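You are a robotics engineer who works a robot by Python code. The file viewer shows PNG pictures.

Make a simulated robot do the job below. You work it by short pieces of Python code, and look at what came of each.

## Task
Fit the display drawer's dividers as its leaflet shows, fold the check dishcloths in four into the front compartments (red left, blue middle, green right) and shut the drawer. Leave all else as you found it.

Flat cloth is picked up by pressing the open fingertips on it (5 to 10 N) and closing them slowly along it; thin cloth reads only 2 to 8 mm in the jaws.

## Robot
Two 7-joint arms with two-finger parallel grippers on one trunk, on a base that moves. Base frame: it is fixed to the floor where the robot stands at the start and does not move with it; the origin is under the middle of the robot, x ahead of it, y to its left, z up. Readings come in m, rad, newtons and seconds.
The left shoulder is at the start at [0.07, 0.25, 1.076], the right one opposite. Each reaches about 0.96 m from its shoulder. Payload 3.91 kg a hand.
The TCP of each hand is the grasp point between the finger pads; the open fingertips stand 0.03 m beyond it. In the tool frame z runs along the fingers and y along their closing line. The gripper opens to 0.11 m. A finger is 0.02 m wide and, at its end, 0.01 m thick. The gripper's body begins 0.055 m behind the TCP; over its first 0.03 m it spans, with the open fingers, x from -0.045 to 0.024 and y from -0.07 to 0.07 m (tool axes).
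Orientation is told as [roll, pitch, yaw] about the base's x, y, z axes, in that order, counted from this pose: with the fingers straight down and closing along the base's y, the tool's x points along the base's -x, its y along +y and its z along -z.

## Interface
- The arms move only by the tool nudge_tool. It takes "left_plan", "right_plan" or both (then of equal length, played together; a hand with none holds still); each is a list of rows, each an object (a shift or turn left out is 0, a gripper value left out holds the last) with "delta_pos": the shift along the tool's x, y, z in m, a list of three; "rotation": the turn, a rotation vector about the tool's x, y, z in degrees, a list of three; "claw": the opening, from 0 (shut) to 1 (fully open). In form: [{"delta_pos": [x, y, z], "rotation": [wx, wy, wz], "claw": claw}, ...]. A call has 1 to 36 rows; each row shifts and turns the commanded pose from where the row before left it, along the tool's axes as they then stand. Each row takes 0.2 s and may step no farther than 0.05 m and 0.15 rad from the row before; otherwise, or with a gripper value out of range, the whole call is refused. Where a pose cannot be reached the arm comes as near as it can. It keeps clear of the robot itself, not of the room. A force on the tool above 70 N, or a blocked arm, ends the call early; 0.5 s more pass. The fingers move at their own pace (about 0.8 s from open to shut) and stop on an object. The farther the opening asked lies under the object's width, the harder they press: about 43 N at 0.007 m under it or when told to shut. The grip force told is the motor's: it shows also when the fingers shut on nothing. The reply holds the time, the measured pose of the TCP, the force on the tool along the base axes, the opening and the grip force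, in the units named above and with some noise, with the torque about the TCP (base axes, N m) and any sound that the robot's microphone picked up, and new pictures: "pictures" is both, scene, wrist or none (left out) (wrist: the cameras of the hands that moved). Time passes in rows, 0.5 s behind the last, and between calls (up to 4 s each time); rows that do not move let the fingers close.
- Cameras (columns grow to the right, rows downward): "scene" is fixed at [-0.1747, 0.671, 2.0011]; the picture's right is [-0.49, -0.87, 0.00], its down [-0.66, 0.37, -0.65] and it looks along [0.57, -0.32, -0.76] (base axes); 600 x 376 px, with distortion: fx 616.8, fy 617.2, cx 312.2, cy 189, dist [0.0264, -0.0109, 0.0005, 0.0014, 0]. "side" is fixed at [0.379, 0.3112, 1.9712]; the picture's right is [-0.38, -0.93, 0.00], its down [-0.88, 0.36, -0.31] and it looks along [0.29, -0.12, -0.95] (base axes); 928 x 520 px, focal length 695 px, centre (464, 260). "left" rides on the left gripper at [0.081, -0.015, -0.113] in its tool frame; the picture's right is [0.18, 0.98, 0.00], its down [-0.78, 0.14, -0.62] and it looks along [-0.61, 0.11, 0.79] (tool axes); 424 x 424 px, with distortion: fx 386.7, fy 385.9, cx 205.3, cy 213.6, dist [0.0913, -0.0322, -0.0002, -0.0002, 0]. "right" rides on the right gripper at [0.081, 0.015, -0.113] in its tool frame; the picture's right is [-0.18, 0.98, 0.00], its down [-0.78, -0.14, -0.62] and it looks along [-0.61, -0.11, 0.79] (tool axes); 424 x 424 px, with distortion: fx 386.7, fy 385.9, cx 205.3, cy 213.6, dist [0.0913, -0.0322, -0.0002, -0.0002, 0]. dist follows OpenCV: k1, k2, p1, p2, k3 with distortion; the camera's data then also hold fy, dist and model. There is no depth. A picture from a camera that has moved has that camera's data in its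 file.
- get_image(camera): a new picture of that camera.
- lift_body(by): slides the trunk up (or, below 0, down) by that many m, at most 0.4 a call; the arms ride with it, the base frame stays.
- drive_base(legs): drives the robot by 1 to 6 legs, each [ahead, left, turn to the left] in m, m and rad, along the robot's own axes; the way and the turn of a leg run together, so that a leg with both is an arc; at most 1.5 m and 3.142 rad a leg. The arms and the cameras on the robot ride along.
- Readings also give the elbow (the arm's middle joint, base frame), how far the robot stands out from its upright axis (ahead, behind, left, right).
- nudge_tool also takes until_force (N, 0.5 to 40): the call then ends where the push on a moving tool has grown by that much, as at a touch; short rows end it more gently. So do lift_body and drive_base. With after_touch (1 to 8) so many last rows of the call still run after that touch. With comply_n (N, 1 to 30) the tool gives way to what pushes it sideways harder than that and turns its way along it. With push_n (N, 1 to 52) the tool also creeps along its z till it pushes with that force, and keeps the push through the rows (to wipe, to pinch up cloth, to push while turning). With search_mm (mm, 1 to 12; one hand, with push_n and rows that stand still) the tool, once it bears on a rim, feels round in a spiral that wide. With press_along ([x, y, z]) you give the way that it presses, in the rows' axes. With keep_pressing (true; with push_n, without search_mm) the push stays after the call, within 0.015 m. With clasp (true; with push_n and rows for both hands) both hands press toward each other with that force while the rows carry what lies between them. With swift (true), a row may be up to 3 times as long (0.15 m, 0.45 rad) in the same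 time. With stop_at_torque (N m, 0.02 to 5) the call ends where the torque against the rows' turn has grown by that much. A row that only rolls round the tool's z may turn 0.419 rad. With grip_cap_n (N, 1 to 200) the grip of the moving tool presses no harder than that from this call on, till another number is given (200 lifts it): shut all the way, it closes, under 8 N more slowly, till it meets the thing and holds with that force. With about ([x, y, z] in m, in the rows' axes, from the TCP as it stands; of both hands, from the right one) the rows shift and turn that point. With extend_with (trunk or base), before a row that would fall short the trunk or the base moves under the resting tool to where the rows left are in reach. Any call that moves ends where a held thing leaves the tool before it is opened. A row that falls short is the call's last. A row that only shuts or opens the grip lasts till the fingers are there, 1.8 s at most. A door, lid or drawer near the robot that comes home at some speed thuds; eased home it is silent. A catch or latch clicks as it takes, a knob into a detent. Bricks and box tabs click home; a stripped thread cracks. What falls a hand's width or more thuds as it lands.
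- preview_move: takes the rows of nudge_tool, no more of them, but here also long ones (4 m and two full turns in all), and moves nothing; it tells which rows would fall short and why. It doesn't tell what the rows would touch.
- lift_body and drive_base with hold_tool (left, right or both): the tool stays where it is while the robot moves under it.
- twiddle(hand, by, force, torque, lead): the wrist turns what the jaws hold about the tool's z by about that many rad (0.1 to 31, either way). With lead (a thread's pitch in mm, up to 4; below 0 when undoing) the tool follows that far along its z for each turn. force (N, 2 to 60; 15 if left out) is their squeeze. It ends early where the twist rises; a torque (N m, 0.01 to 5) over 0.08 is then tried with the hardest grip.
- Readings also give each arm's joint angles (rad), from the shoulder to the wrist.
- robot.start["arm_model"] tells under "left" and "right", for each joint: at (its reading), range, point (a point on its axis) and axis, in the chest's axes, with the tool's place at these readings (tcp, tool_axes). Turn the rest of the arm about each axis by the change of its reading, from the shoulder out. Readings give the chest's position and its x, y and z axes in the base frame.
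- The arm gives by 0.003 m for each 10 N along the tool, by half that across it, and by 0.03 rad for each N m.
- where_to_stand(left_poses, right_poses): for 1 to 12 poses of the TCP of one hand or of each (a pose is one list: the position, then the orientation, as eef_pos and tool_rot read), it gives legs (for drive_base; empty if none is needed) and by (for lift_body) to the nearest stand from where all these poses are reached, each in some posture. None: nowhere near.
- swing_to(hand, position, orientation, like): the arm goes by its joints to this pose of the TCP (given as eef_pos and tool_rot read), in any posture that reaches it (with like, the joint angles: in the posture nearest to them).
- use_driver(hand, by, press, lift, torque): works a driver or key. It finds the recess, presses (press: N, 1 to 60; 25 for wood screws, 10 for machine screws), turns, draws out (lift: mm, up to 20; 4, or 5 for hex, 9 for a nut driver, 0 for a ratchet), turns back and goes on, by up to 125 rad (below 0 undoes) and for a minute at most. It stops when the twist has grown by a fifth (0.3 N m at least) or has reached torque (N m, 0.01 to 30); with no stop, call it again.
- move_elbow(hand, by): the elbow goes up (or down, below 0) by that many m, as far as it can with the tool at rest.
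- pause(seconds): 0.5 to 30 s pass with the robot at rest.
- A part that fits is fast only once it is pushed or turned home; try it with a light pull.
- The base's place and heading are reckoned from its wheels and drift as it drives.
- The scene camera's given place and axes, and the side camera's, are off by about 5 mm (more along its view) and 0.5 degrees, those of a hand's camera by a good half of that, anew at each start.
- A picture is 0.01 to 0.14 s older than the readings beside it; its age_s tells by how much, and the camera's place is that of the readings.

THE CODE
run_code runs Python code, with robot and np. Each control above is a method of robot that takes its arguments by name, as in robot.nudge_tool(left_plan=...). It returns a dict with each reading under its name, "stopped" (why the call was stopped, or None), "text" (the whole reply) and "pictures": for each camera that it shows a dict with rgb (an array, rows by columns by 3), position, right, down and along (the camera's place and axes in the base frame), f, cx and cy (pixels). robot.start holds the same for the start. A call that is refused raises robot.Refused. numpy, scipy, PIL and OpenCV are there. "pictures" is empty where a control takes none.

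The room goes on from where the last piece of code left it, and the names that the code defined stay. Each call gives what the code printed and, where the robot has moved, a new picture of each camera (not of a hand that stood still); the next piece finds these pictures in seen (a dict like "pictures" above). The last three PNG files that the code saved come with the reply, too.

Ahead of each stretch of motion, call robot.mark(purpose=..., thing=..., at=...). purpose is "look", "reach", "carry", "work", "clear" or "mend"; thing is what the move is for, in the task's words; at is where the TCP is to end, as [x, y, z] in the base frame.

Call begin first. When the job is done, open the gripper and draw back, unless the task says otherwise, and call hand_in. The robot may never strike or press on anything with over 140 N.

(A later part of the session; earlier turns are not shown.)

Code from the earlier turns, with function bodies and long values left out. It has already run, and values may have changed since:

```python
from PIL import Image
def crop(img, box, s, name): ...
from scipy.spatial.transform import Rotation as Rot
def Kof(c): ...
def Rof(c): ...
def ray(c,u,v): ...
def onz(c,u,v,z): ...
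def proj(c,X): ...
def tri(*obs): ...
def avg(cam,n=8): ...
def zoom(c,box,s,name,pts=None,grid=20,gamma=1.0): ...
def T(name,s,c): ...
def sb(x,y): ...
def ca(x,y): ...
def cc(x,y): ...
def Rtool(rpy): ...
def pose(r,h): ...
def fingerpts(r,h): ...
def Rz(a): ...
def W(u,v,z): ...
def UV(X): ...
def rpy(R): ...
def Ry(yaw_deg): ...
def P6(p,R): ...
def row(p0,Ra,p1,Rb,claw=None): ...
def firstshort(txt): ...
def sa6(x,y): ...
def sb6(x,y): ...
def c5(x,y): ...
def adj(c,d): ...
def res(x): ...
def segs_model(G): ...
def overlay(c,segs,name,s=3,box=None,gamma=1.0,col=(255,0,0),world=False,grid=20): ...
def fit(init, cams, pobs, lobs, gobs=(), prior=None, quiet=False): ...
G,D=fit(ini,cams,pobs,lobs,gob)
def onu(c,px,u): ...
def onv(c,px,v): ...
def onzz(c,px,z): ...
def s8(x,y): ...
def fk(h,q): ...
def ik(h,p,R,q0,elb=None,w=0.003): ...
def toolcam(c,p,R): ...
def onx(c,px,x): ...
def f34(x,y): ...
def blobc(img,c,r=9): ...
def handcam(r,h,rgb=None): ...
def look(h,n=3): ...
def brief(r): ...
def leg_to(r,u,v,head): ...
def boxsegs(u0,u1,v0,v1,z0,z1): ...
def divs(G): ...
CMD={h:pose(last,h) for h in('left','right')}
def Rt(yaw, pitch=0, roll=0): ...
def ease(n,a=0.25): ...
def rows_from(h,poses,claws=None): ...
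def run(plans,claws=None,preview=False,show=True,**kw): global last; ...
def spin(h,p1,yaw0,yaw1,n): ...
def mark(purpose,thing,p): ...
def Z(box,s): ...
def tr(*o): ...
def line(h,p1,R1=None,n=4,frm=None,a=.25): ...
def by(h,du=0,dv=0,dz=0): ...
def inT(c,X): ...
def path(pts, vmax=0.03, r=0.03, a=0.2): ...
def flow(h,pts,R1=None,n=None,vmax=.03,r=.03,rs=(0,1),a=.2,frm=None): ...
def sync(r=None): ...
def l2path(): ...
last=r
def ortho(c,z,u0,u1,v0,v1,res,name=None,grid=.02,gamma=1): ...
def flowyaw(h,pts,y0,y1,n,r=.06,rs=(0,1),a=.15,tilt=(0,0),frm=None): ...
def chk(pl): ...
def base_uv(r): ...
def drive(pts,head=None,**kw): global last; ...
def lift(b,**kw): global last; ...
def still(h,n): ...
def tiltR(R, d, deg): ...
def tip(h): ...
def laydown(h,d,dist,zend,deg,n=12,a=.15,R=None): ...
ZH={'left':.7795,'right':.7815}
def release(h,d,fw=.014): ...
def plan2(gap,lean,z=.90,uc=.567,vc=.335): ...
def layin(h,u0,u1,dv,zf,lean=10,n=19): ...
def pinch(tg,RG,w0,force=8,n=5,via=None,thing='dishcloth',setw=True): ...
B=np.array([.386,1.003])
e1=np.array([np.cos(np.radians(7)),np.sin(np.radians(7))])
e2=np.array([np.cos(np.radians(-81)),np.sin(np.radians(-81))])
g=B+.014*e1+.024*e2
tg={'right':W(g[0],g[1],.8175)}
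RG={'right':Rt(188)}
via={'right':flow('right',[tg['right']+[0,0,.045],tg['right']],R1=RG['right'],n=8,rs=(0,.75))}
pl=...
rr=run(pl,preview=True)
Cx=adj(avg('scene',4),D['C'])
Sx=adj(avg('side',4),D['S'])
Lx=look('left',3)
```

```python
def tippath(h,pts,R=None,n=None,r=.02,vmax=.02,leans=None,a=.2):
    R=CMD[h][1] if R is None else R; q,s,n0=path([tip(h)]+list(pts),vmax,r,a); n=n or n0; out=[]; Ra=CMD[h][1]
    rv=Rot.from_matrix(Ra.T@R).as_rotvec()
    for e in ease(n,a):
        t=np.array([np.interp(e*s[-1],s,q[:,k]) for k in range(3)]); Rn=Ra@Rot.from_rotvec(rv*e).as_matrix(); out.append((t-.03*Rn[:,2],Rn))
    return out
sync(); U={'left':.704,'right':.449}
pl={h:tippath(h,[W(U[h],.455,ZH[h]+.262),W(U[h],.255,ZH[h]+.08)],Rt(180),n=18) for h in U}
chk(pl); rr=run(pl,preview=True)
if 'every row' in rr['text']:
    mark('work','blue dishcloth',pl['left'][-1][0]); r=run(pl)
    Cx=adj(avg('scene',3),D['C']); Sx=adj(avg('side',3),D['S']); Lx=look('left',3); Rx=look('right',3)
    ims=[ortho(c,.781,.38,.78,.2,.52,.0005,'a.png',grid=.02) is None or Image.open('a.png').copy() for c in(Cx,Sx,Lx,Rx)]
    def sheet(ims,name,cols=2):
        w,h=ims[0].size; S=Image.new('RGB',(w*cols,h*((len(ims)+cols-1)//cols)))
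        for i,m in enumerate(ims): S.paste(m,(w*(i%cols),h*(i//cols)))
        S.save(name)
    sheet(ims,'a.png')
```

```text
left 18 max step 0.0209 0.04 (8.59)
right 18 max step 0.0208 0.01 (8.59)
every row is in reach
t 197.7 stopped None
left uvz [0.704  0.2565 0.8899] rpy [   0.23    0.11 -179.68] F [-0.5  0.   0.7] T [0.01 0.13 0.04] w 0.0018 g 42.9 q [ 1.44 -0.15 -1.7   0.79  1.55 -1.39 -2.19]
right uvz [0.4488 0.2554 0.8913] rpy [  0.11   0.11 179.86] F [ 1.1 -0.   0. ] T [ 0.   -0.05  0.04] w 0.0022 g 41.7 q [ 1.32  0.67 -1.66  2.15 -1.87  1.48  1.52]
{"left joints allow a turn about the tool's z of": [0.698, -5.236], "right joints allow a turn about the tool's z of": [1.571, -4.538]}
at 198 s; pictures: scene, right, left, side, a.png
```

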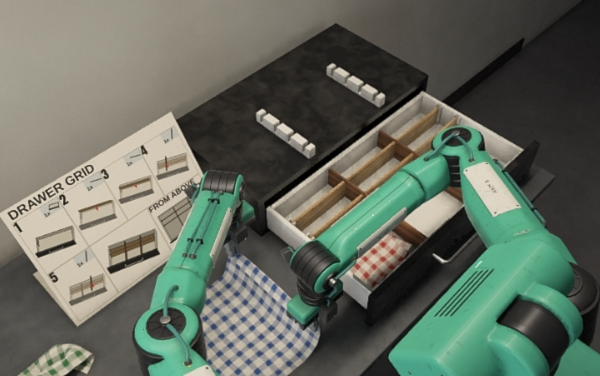

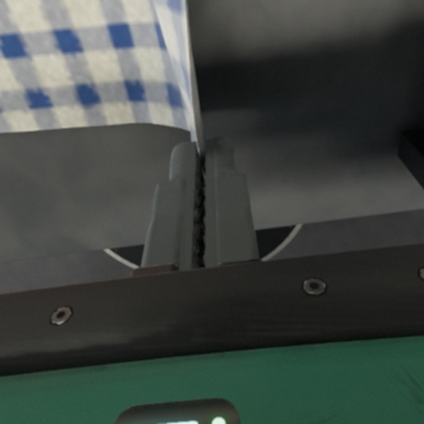

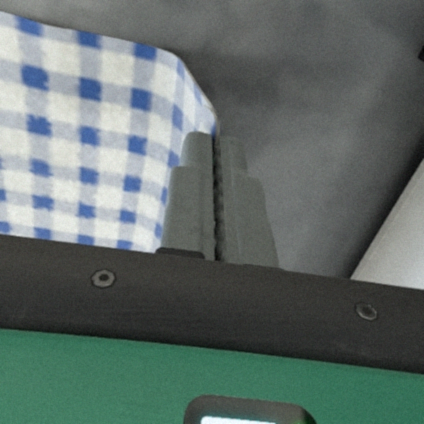

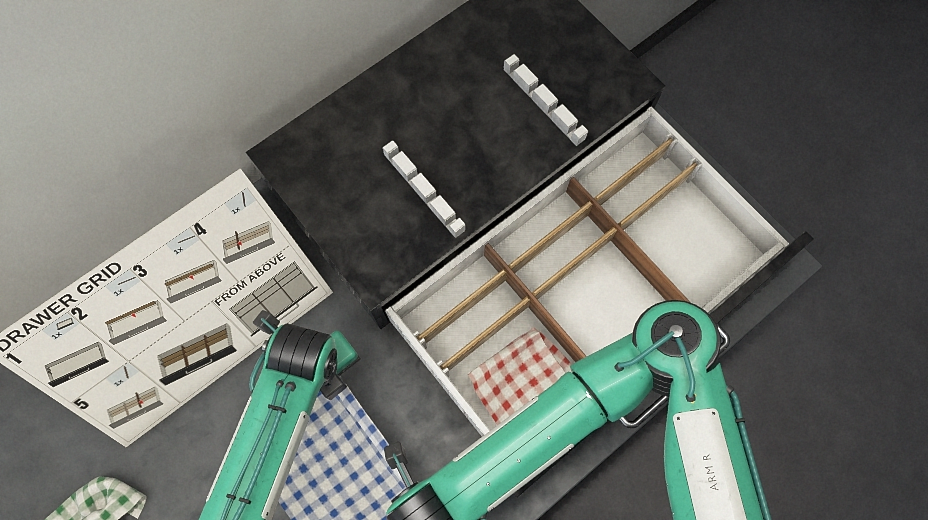

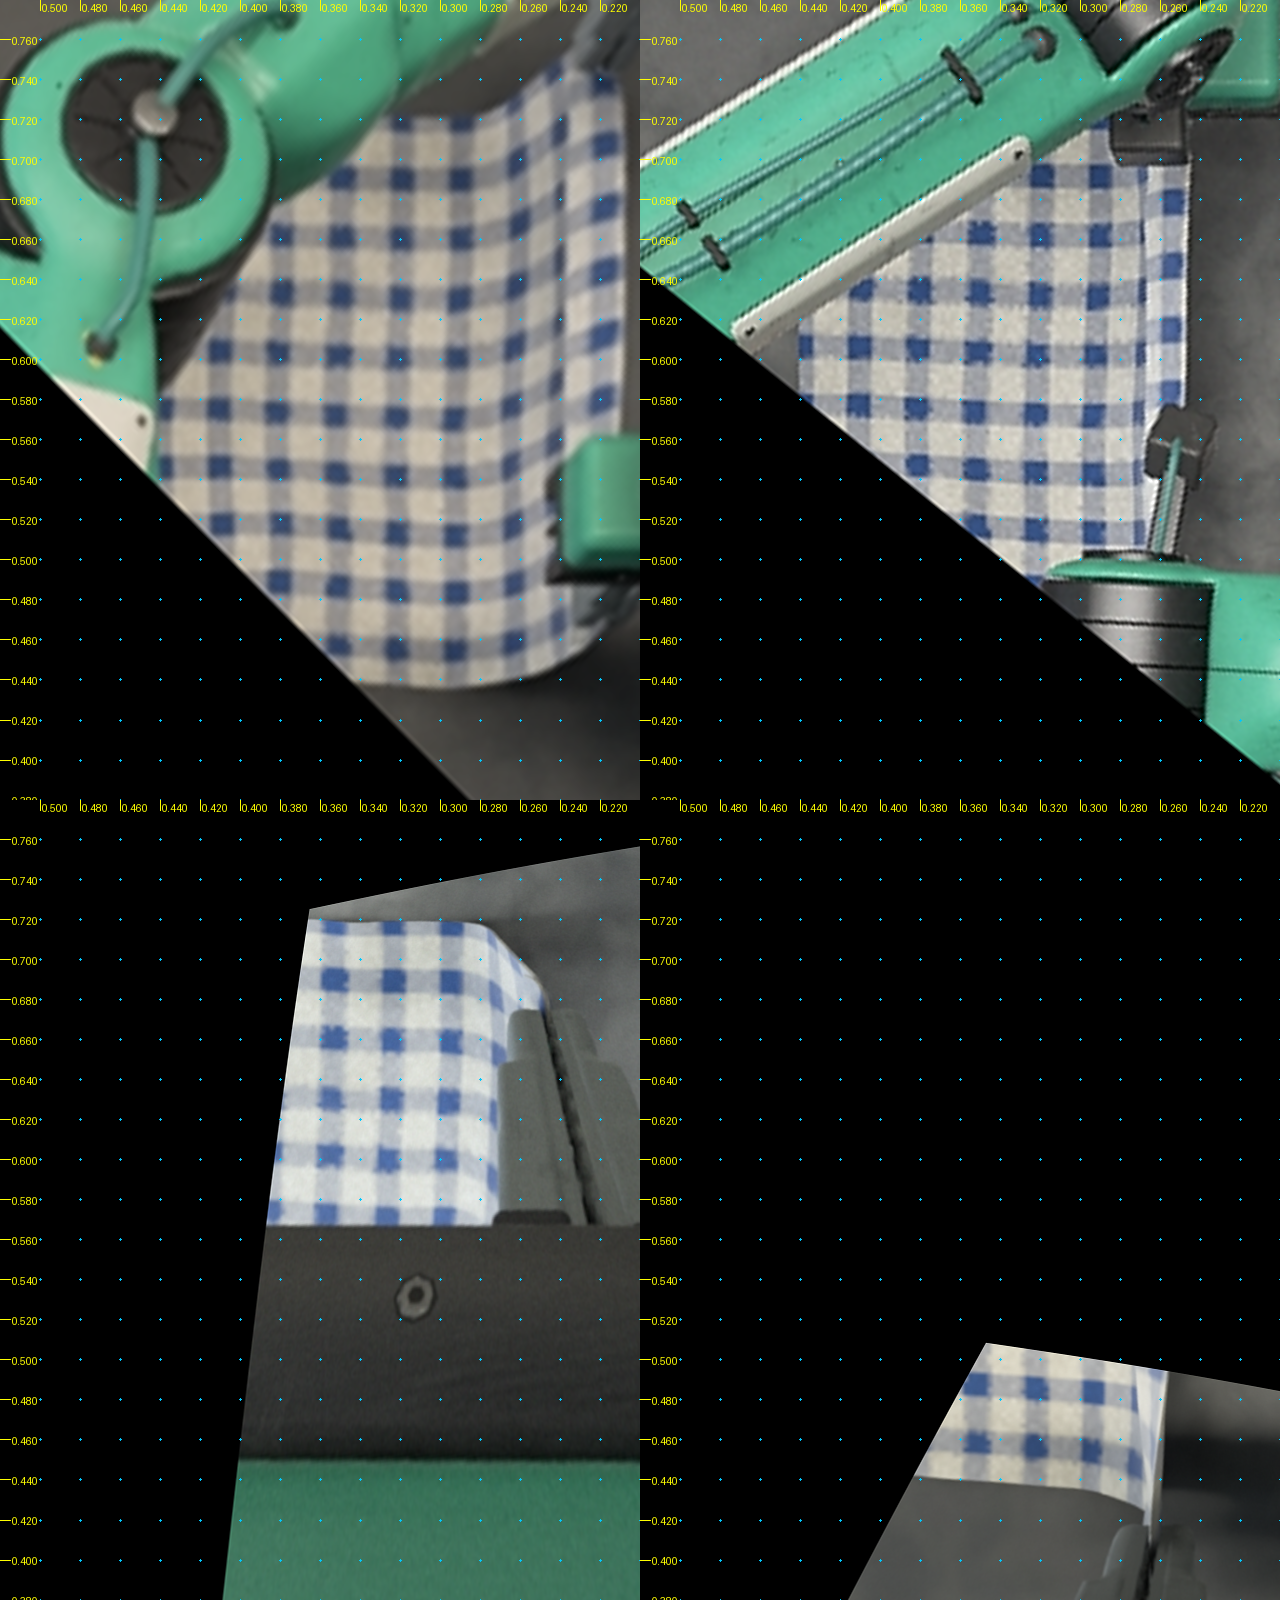

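```python
sync(); U={'left':.708,'right':.455}
pl={h:tippath(h,[W(U[h]-.002,.31,ZH[h]+.098),W(U[h],.402,ZH[h]+.024)],tiltR(Rt(180),(0,-1),12),n=13,r=.04) for h in U}
chk(pl); rr=run(pl,preview=True)
def four(z,u0,u1,v0,v1,res=.0005,cams=('scene','side','left','right')):
    global Cx,Sx,Lx,Rx
    Cx=adj(avg('scene',3),D['C']); Sx=adj(avg('side',3),D['S']); Lx=look('left',3); Rx=look('right',3)
    m=dict(scene=Cx,side=Sx,left=Lx,right=Rx); ims=[]
    for c in cams: ortho(m[c],z,u0,u1,v0,v1,res,'a.png',grid=.02); ims.append(Image.open('a.png').copy())
    sheet(ims,'a.png')
if 'every row' in rr['text']:
    mark('work','blue dishcloth',pl['left'][-1][0]); r=run(pl)
    four(.781,.38,.78,.22,.52)
```

```text
left 13 max step 0.0155 1.16 (8.59)
right 13 max step 0.0156 1.15 (8.59)
every row is in reach
t 200.9 stopped None
left uvz [0.7081 0.3962 0.8333] rpy [-12.03  -0.23 179.86] F [-0.1  0.   0.7] T [-0.07  0.09  0.05] w 0.0018 g 42.2 q [ 1.42  0.05 -1.85  0.97  1.48 -1.42 -2.19]
right uvz [0.4555 0.3968 0.8352] rpy [ -11.92   -0.29 -179.91] F [ 0.7  0.3 -0.3] T [-0.07 -0.03  0.01] w 0.0022 g 42.6 q [ 1.19  0.39 -1.65  1.93 -1.98  1.28  1.58]
{"left joints allow a turn about the tool's z of": [0.698, -5.236], "right joints allow a turn about the tool's z of": [2.094, -4.712]}
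at 201 s; pictures: scene, right, left, side, a.png
```

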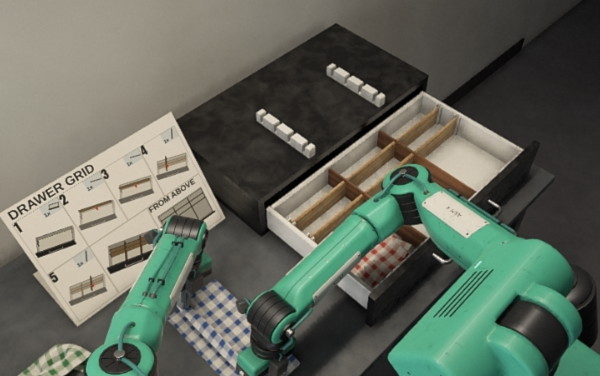

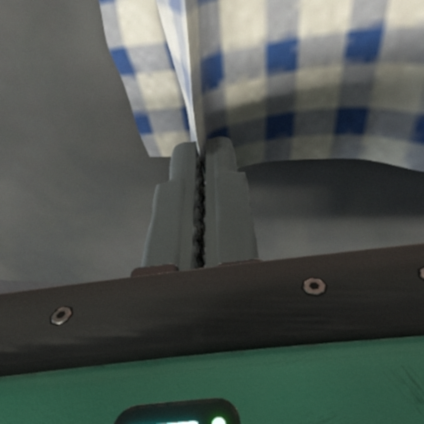

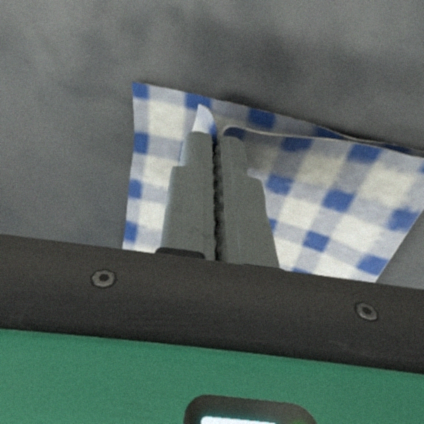

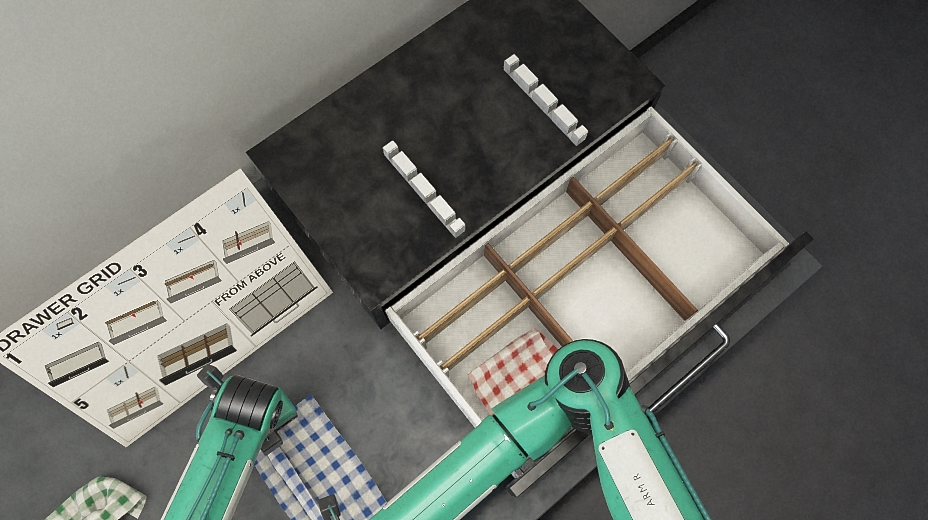

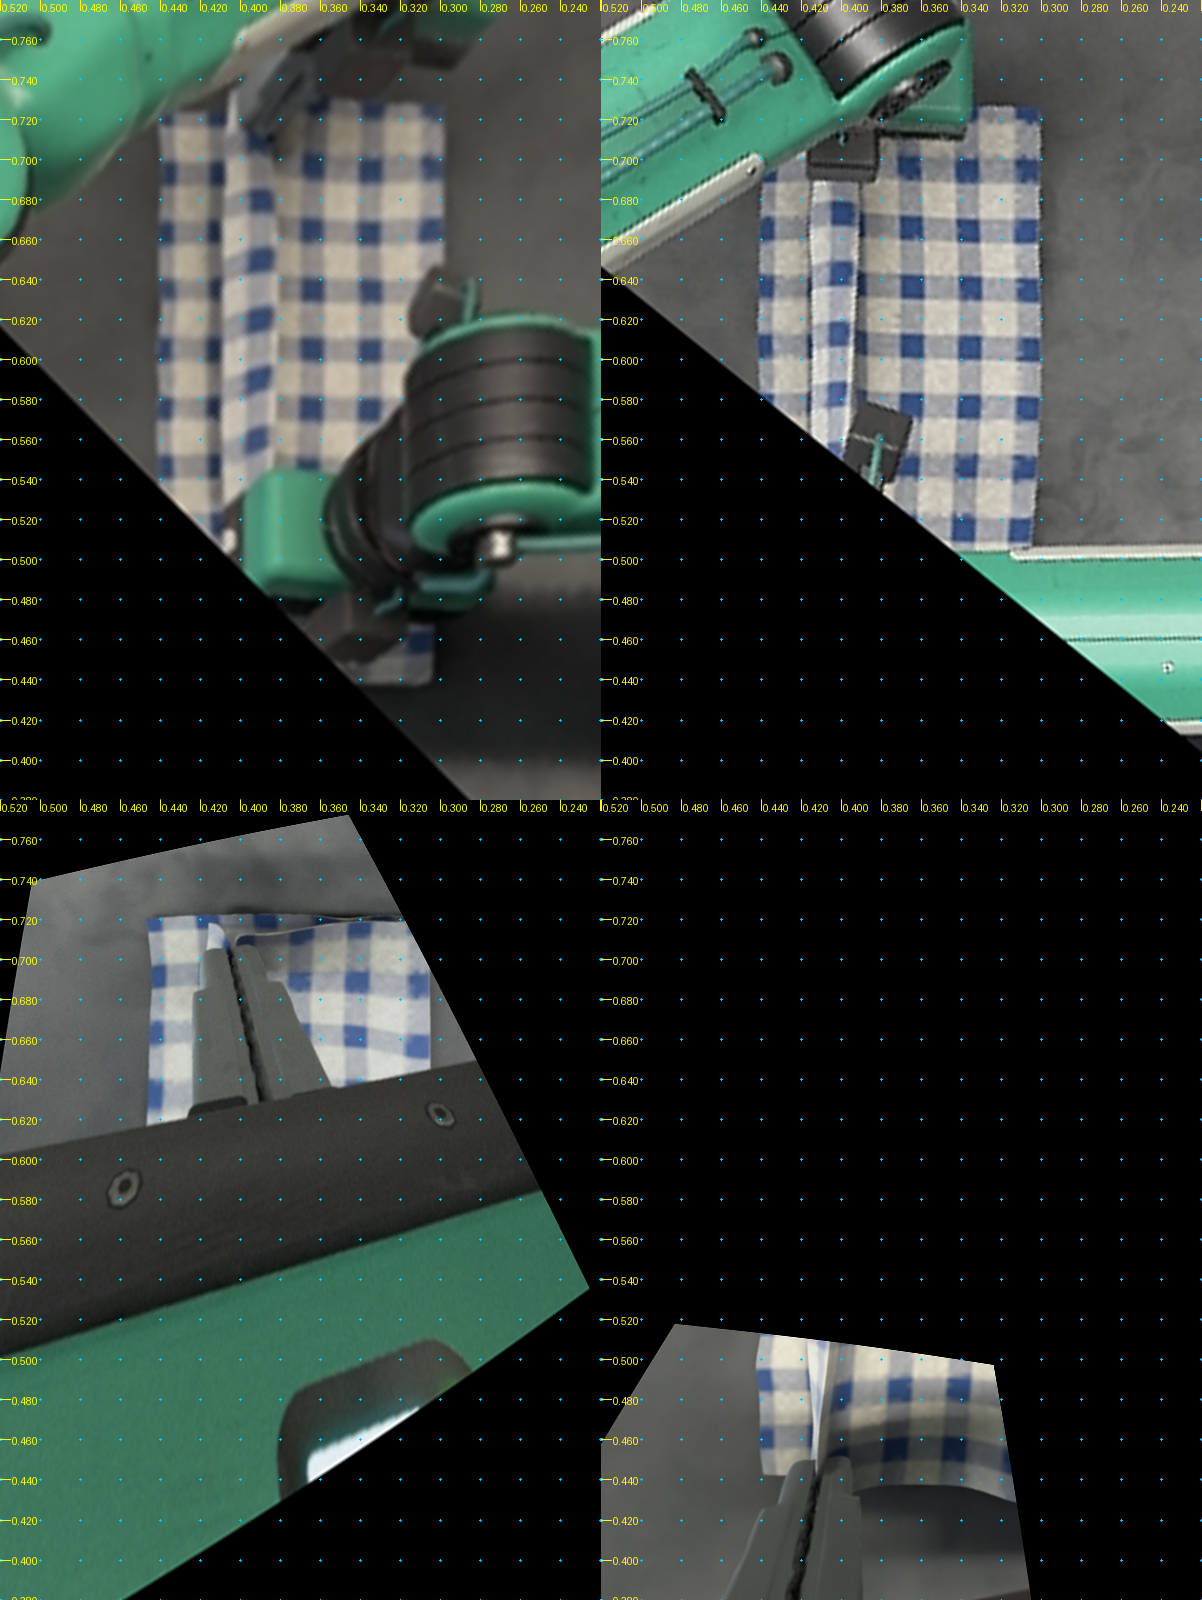

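```python
def to_second(uc,vc,gap=.112,z=.89):
    sync(); pl={}
    for h,s,y0,y1 in(('left',1,-180,-90),('right',-1,180,90)):
        p,R=CMD[h]; u=UV(p); a=[(p,R)]*2
        mid=W(u[0]*.8+uc*.2,vc+s*.07,.915)
        pl[h]=a+flowyaw(h,[p+[0,0,.05],mid,W(uc,vc+s*gap/2,z)],y0,y1,18,r=.04,rs=(.15,.95))
    cl={h:[.04/.11]+[None]*7+[.055/.11]+[None]*11 for h in pl}
    chk(pl); return pl,cl
pl,cl=to_second(.582,.372)
rr=run(pl,cl,preview=True)
if 'every row' in rr['text']:
    mark('reach','blue dishcloth',pl['left'][-1][0]); r=run(pl,cl)
    four(.782,.40,.76,.26,.50,res=.00045)
```

```text
left 20 max step 0.013 7.35 (8.59)
right 20 max step 0.0151 7.34 (8.59)
every row is in reach
t 206.5 stopped None
left uvz [0.5822 0.4278 0.8899] rpy [  0.17   0.11 -90.35] F [0.7 0.2 0.4] T [-0.04  0.1   0.  ] w 0.0547 g 0.0 q [ 1.5   0.41 -1.78  1.68  1.47 -1.34 -0.3 ]
right uvz [0.5813 0.3164 0.89  ] rpy [-0.06 -0.17 89.96] F [ 0.1  0.1 -0.3] T [-0.03  0.02  0.01] w 0.0554 g 0.0 q [ 1.24  0.44 -1.45  1.69 -1.88  1.58  2.81]
{"left joints allow a turn about the tool's z of": [2.618, -2.443], "right joints allow a turn about the tool's z of": [0.175, -2.793]}
at 206 s; pictures: scene, right, left, side, a.png
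```

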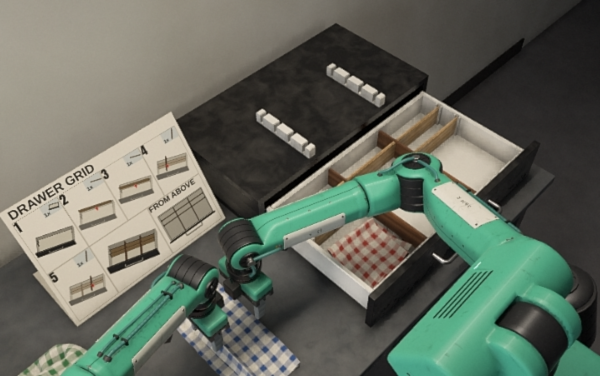

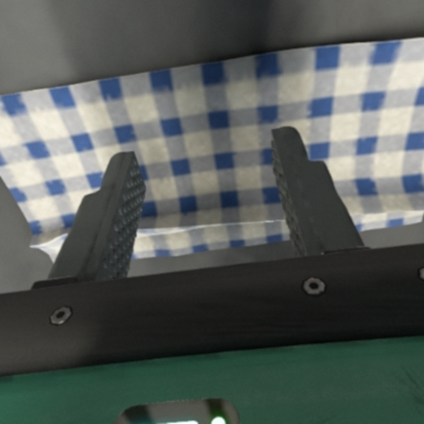

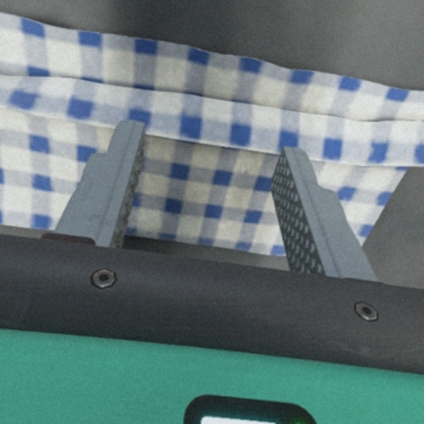

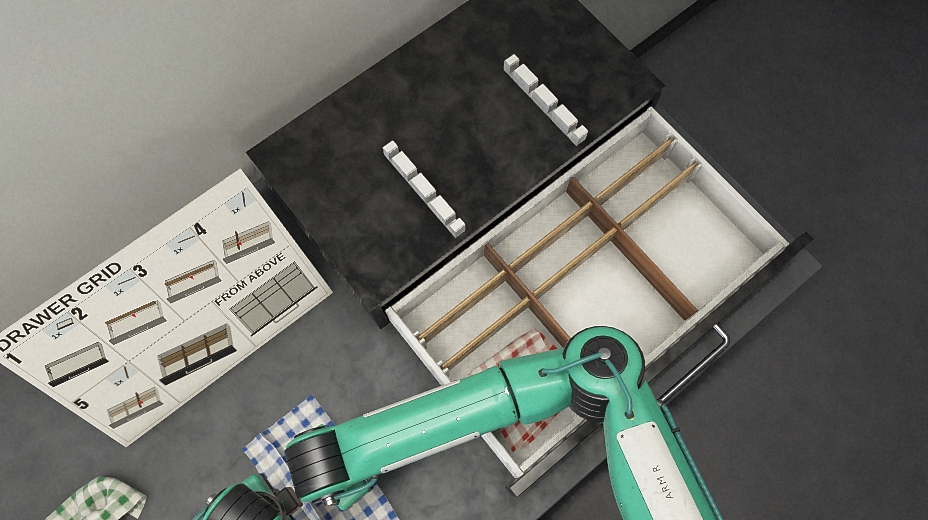

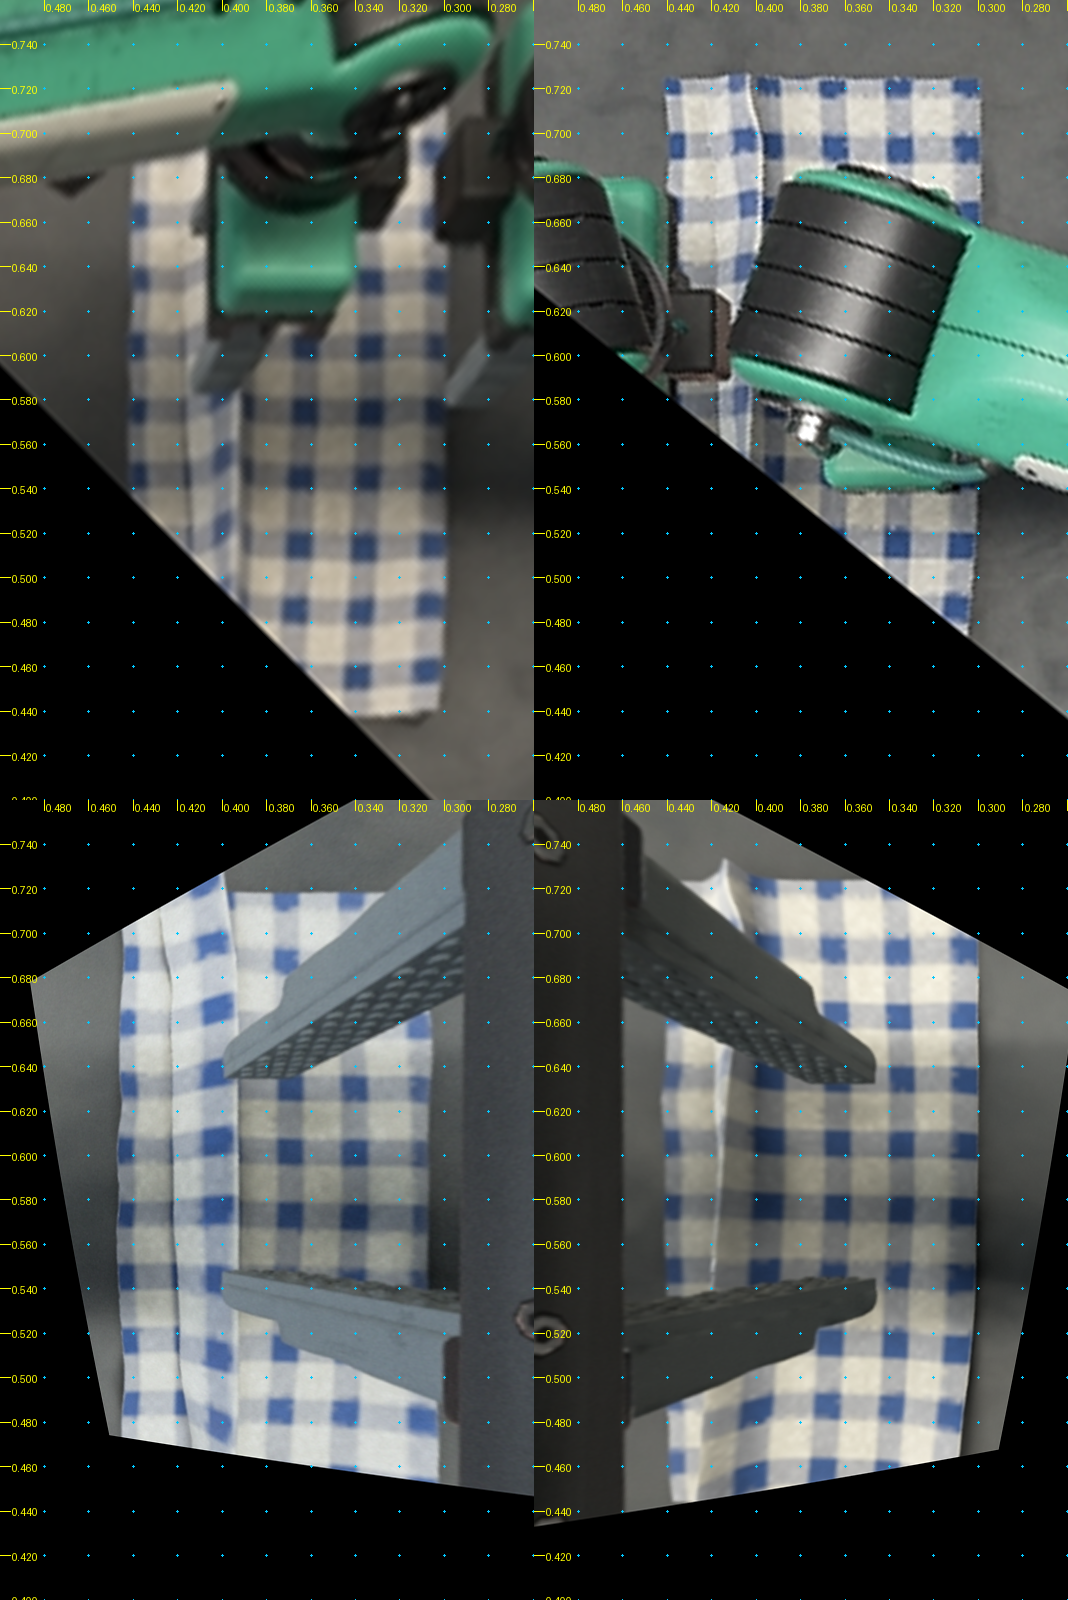

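```python
sync()
tR=W(.581,.316,.8185)
a=line('left',W(.576,.420,.832),Rt(-90),n=4); b=line('left',W(.576,.425,.8145),n=2,frm=a[-1])
mark('reach','blue dishcloth',b[-1][0])
r=run({'left':a+b,'right':line('right',tR,Rt(90),n=6)},show=False)
sync(); mark('mend','blue dishcloth',W(.576,.446,.811))
r=run({'right':still('right',5)},push_n=7,show=False)
sync(); r=run({'left':still('left',3)+line('left',by('left',0,.021,0),n=5)},push_n=2.5)
four(.782,.40,.76,.26,.50,res=.00045)
```

```text
t 212.0 stopped None
left uvz [0.5755 0.4457 0.8097] rpy [  0.23   0.17 -89.78] F [ 0.2 -0.3  1.1] T [0.01 0.03 0.  ] w 0.0547 g 0.1 q [ 1.39  0.42 -1.85  1.63  1.36 -1.23 -0.31]
right uvz [0.5817 0.3153 0.812 ] rpy [-0.17 -0.17 89.96] F [-0.1 -0.6  7.9] T [0.02 0.09 0.01] w 0.0554 g 0.0 q [ 1.14  0.42 -1.5   1.6  -1.97  1.47  2.77]
{"left joints allow a turn about the tool's z of": [2.618, -2.618]}
at 212 s; pictures: scene, right, left, side, a.png
```

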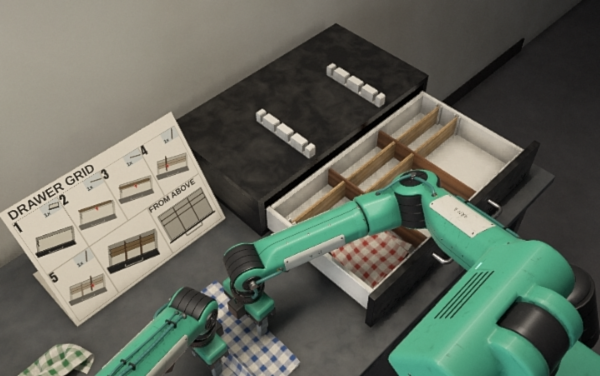

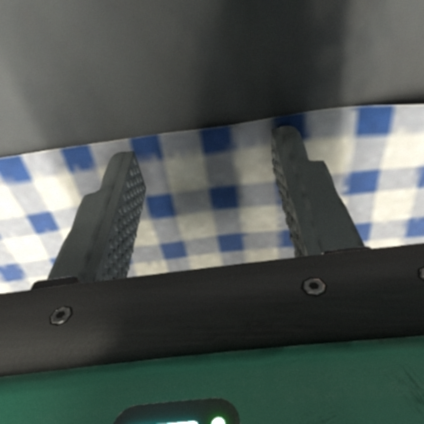

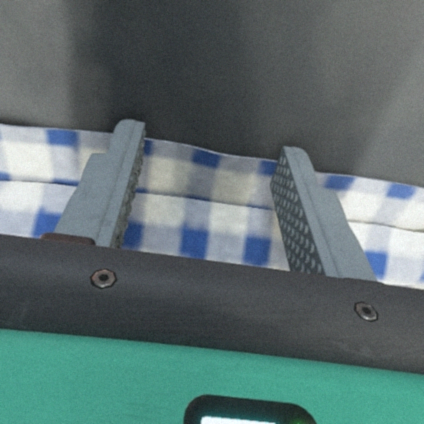

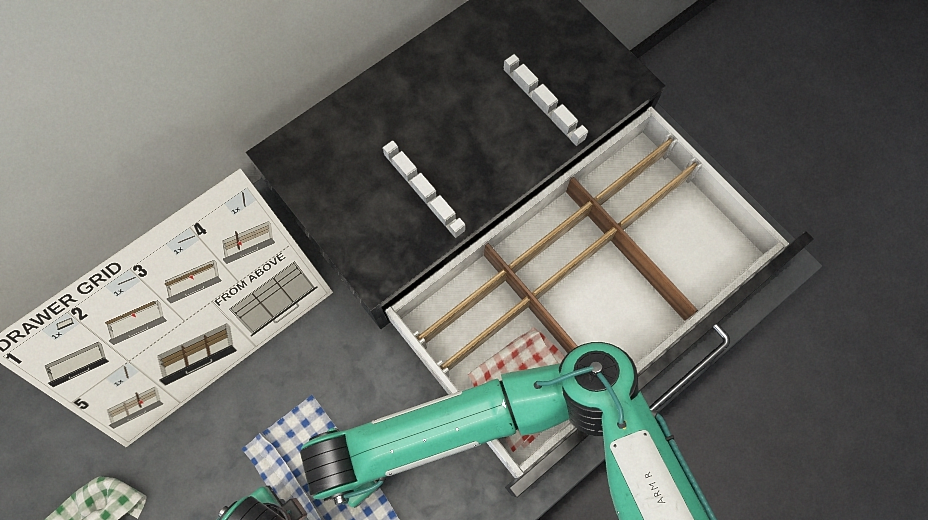

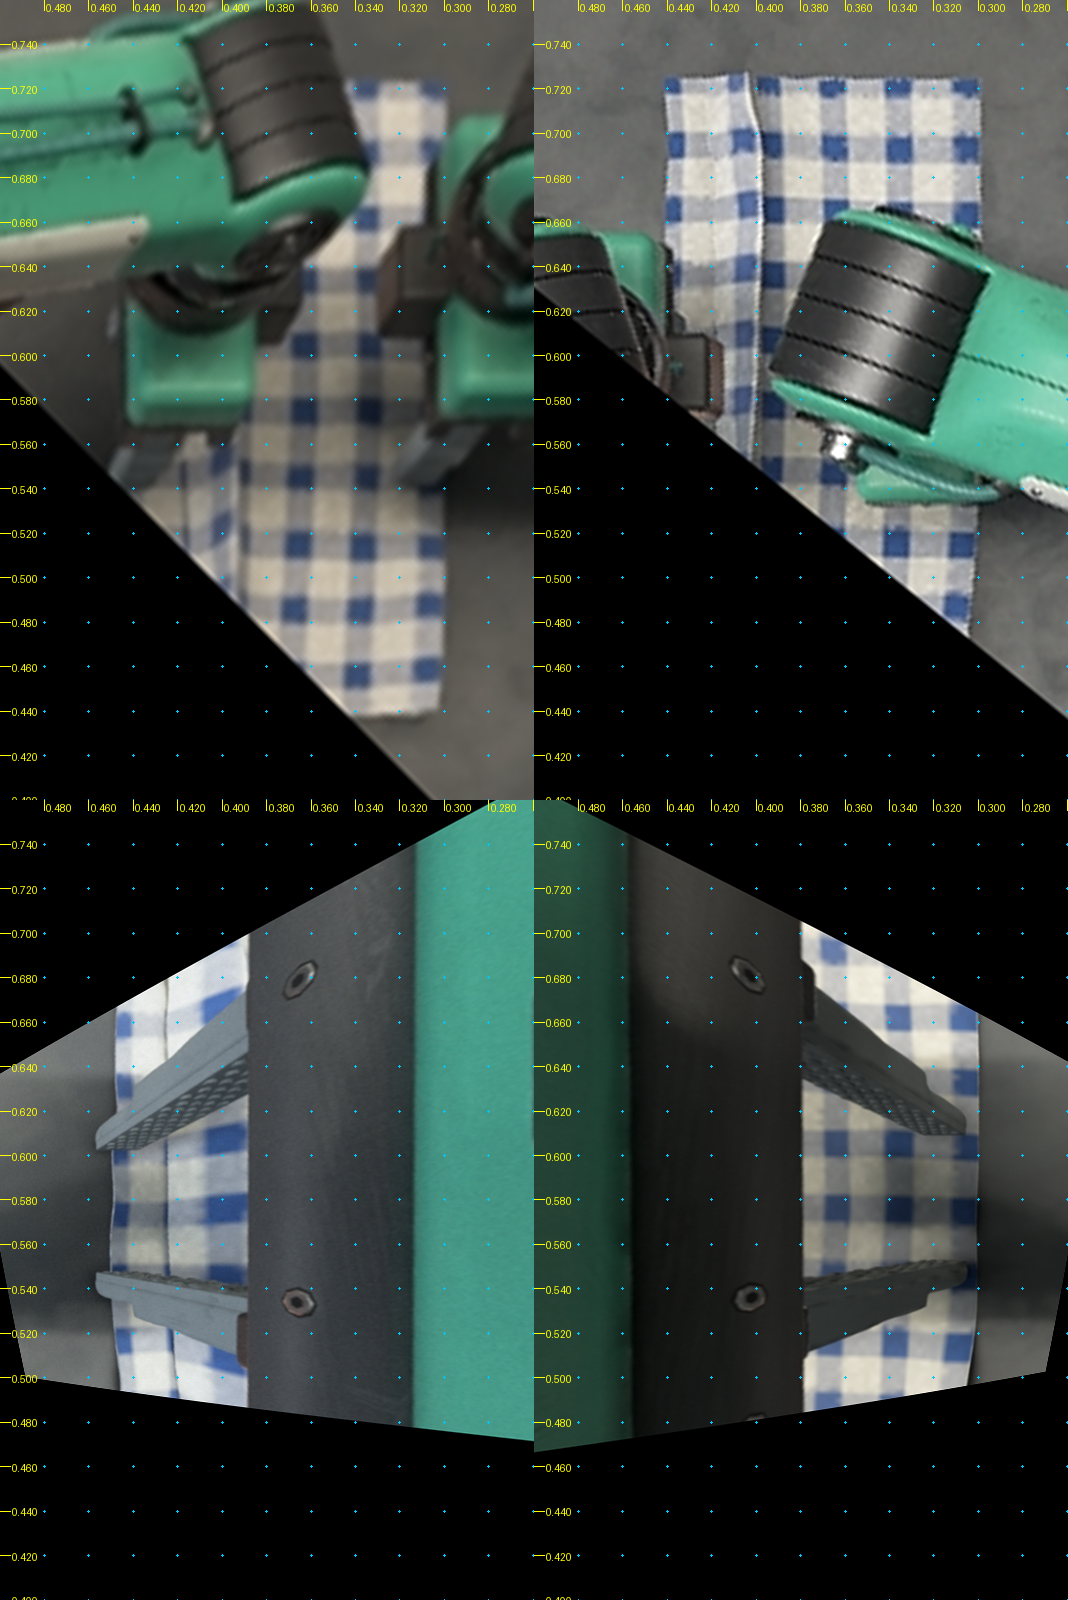

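```python
sync()
mark('reach','blue dishcloth',W(.576,.437,.811))
p,R=CMD['left']
r=run({'left':[(p+W(0,-.002,.005),R),(W(.576,.4375,.8145),R)]},show=False)
sync(); mark('work','blue dishcloth',W(.576,.437,.810))
hs=('left','right')
r=run({h:still(h,12) for h in hs},{h:[None]*3+list(np.linspace(.055/.11,0,9)[1:])+[0] for h in hs},push_n=8)
sync()
pl={'left':still('left',1)+line('left',by('left',0,-.002,.17),Rt(-90),n=10),'right':still('right',1)+line('right',by('right',0,0,.17),Rt(90),n=10)}
mark('carry','blue dishcloth',pl['left'][-1][0])
r=run(pl,{h:[0]*11 for h in pl})
Cx=adj(avg('scene',4),D['C']); Lx=look('left',3); Rx=look('right',3)
zoom(Cx,(170,250,300,376),8,'a.png',grid=0,gamma=.7); zoom(Lx,(120,0,320,200),5,'b.png',grid=0); zoom(Rx,(100,0,300,200),5,'c.png',grid=0,gamma=.7)
```

```text
t 221.7 stopped None
left uvz [0.577  0.4369 0.8091] rpy [  0.17   0.17 -89.72] F [0.7 1.4 9. ] T [0.01 0.07 0.  ] w 0.0058 g 4.4 q [ 1.38  0.4  -1.84  1.61  1.36 -1.24 -0.31]
right uvz [0.5817 0.3155 0.812 ] rpy [-0.29 -0.29 90.07] F [-0.2 -1.2  7.7] T [-0.   -0.01  0.01] w 0.0032 g 42.5 q [ 1.14  0.42 -1.5   1.6  -1.98  1.47  2.77]
{"left joints allow a turn about the tool's z of": [2.618, -2.443], "right joints allow a turn about the tool's z of": [0.698, -2.967]}
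t 224.3 stopped None
left uvz [0.5767 0.4356 0.9761] rpy [ -0.17   0.   -90.01] F [0.3 0.1 0.4] T [-0.01  0.02  0.  ] w 0.0022 g 43.6 q [ 1.6   0.46 -1.7   1.74  1.58 -1.45 -0.3 ]
right uvz [0.5819 0.3162 0.9781] rpy [ 0.23 -0.11 90.07] F [ 0.1 -0.1  0. ] T [ 0.01 -0.    0.  ] w 0.0032 g 42.0 q [ 1.34  0.44 -1.35  1.73 -1.76  1.71  2.84]
{"left joints allow a turn about the tool's z of": [2.618, -2.443], "right joints allow a turn about the tool's z of": [0.175, -2.793]}
at 226 s; pictures: scene, right, left, side, a.png, b.png, c.png
```

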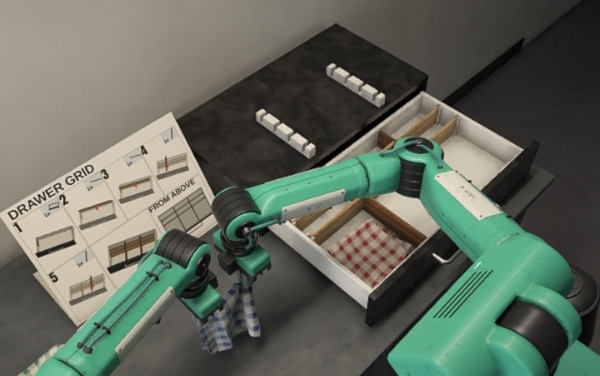

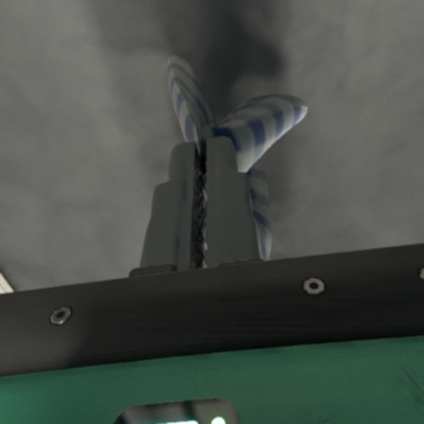

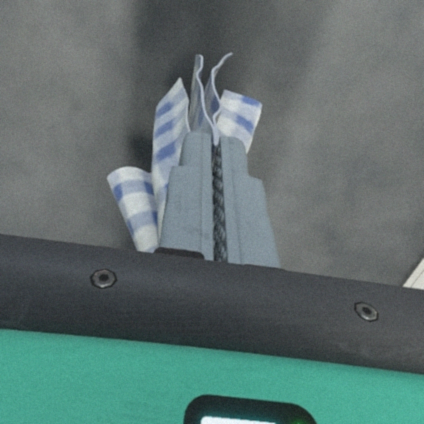

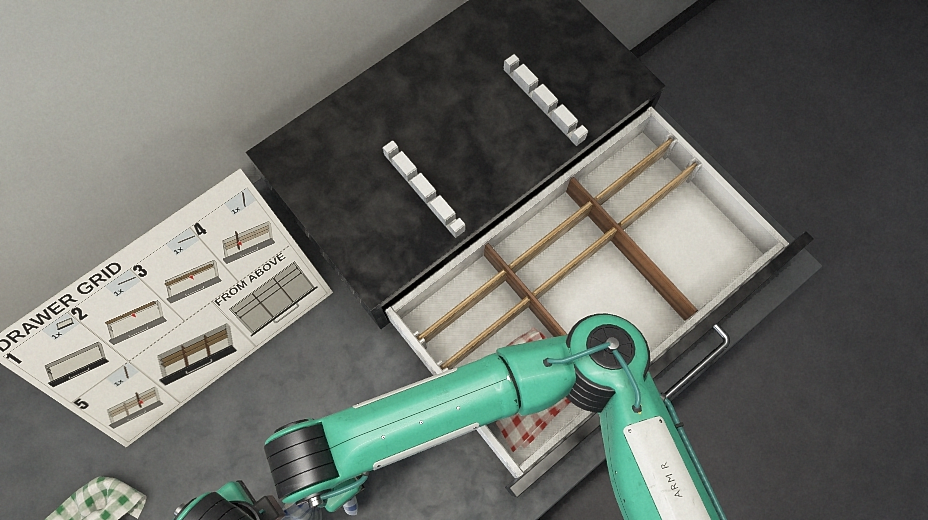

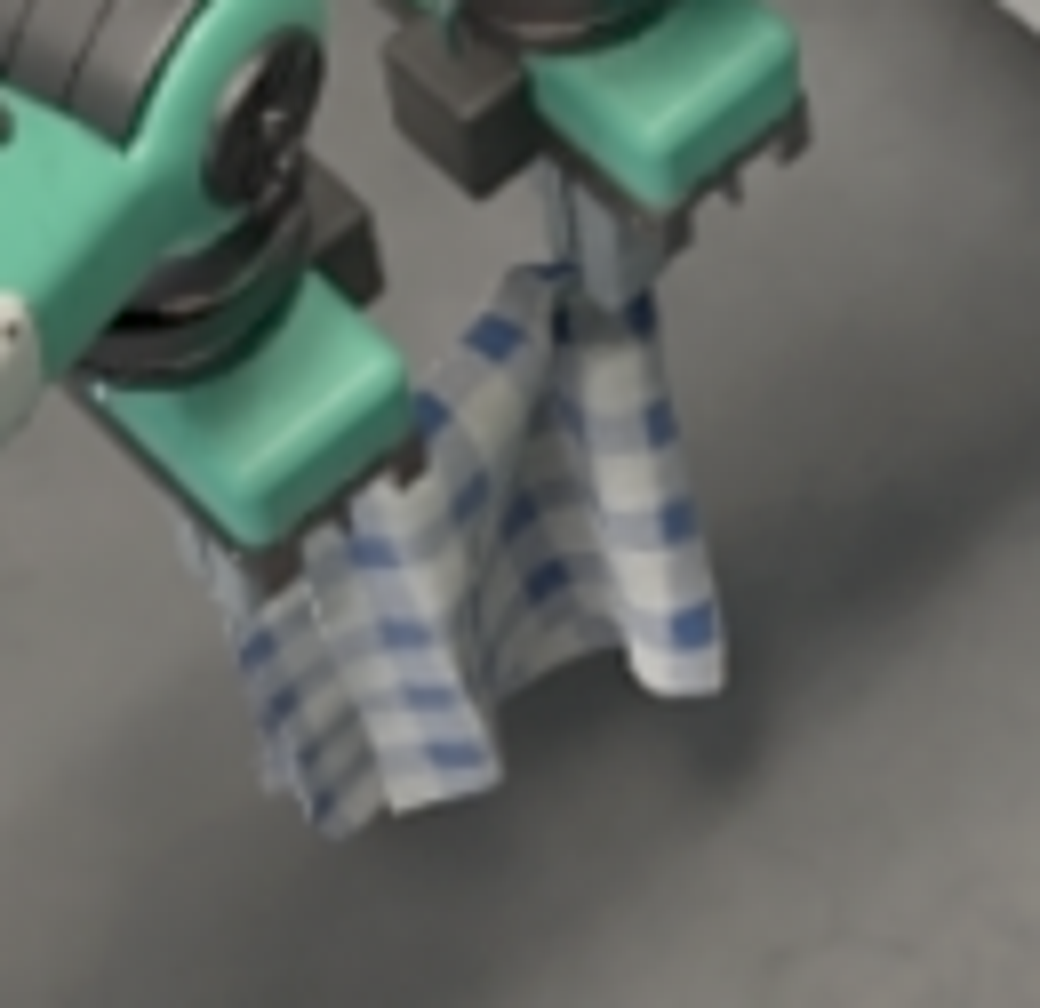

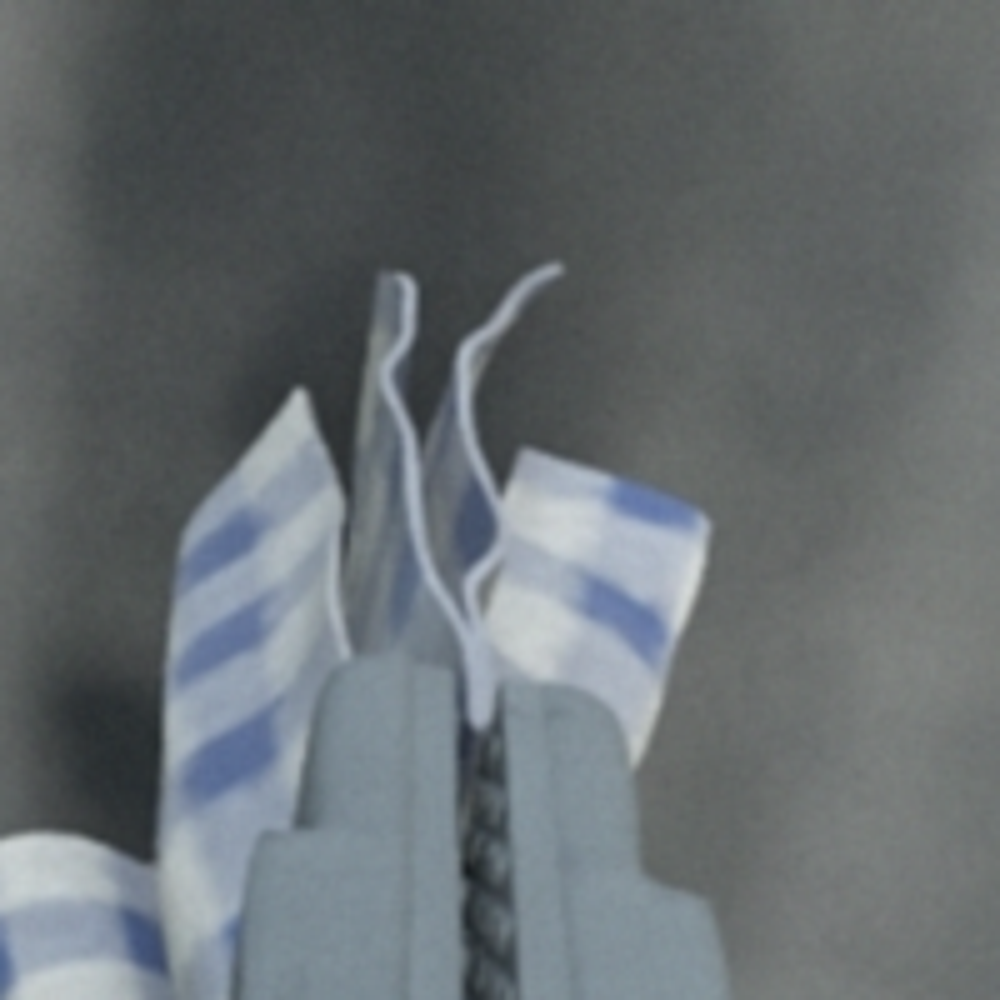

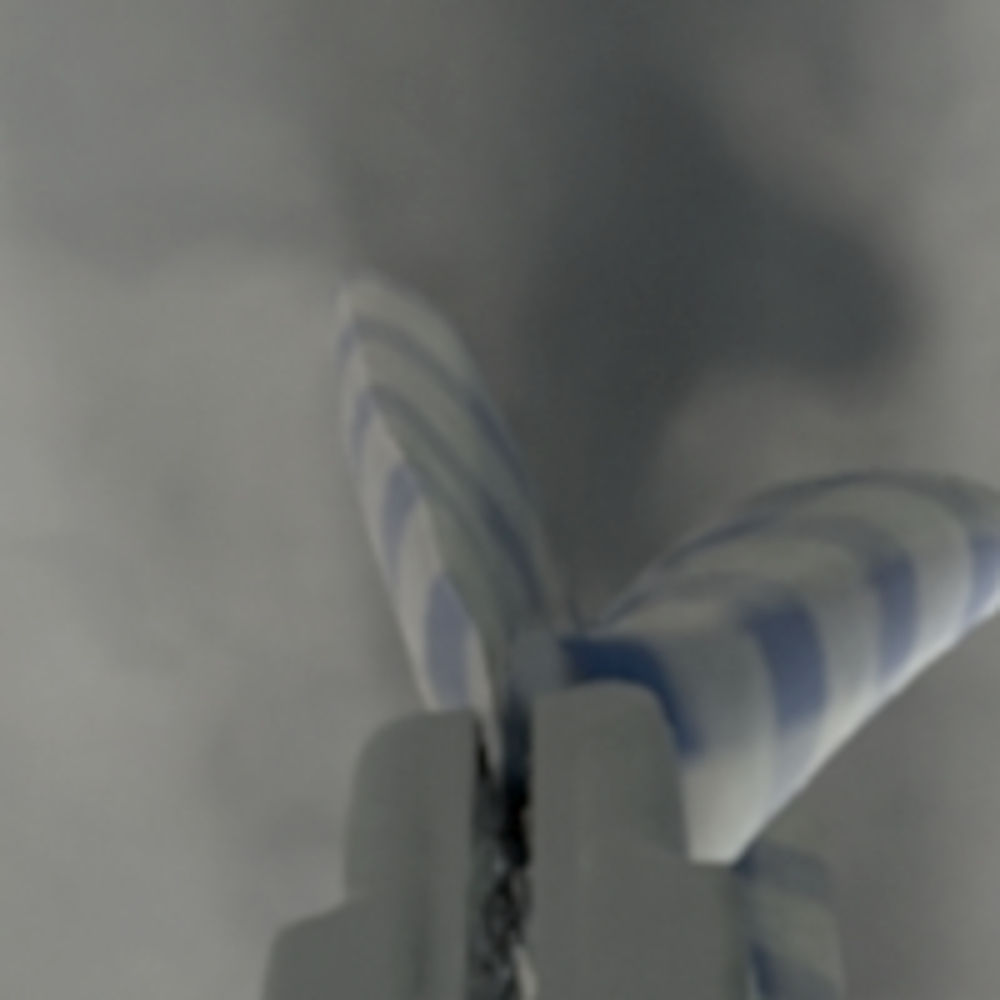

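```python
sync()
pl={'right':still('right',2)+flow('right',[by('right',0,-.03,.03),W(.56,.19,1.03)],n=14,r=.03),
    'left':still('left',4)+flow('left',[by('left',0,0,.08),W(.56,.37,1.18)],n=12,r=.06)}
chk(pl); rr=run(pl,preview=True)
if 'every row' in rr['text']:
    mark('mend','blue dishcloth',pl['left'][-1][0]); r=run(pl,{'right':[.06/.11]*16})
    Cx=adj(avg('scene',4),D['C']); Rx=look('right',3); Lx=look('left',3)
    zoom(Cx,(150,200,330,376),6,'a.png',grid=0,gamma=.7); zoom(Rx,(60,0,360,280),4,'b.png',grid=0,gamma=.7); zoom(Lx,(60,0,360,280),4,'c.png',grid=0)
```

```text
right 16 max step 0.0125 0.0 (8.59)
left 16 max step 0.0224 0.0 (8.59)
every row is in reach
t 230.8 stopped None
left uvz [0.5603 0.3711 1.1793] rpy [ -0.17   0.11 -90.01] F [0.2 0.2 0.7] T [-0.01  0.    0.  ] w 0.0022 g 42.9 q [ 1.87  0.3  -1.52  1.62  1.86 -1.7  -0.24]
right uvz [0.5598 0.1907 1.0301] rpy [ 0.11  0.11 90.01] F [0.  0.  0.2] T [0. 0. 0.] w 0.0598 g 0.0 q [ 1.38  0.74 -1.28  1.92 -1.65  1.77  2.73]
{"left joints allow a turn about the tool's z of": [2.793, -3.84], "right joints allow a turn about the tool's z of": [0.175, -5.585]}
at 232 s; pictures: scene, right, left, side, a.png, b.png, c.png
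```

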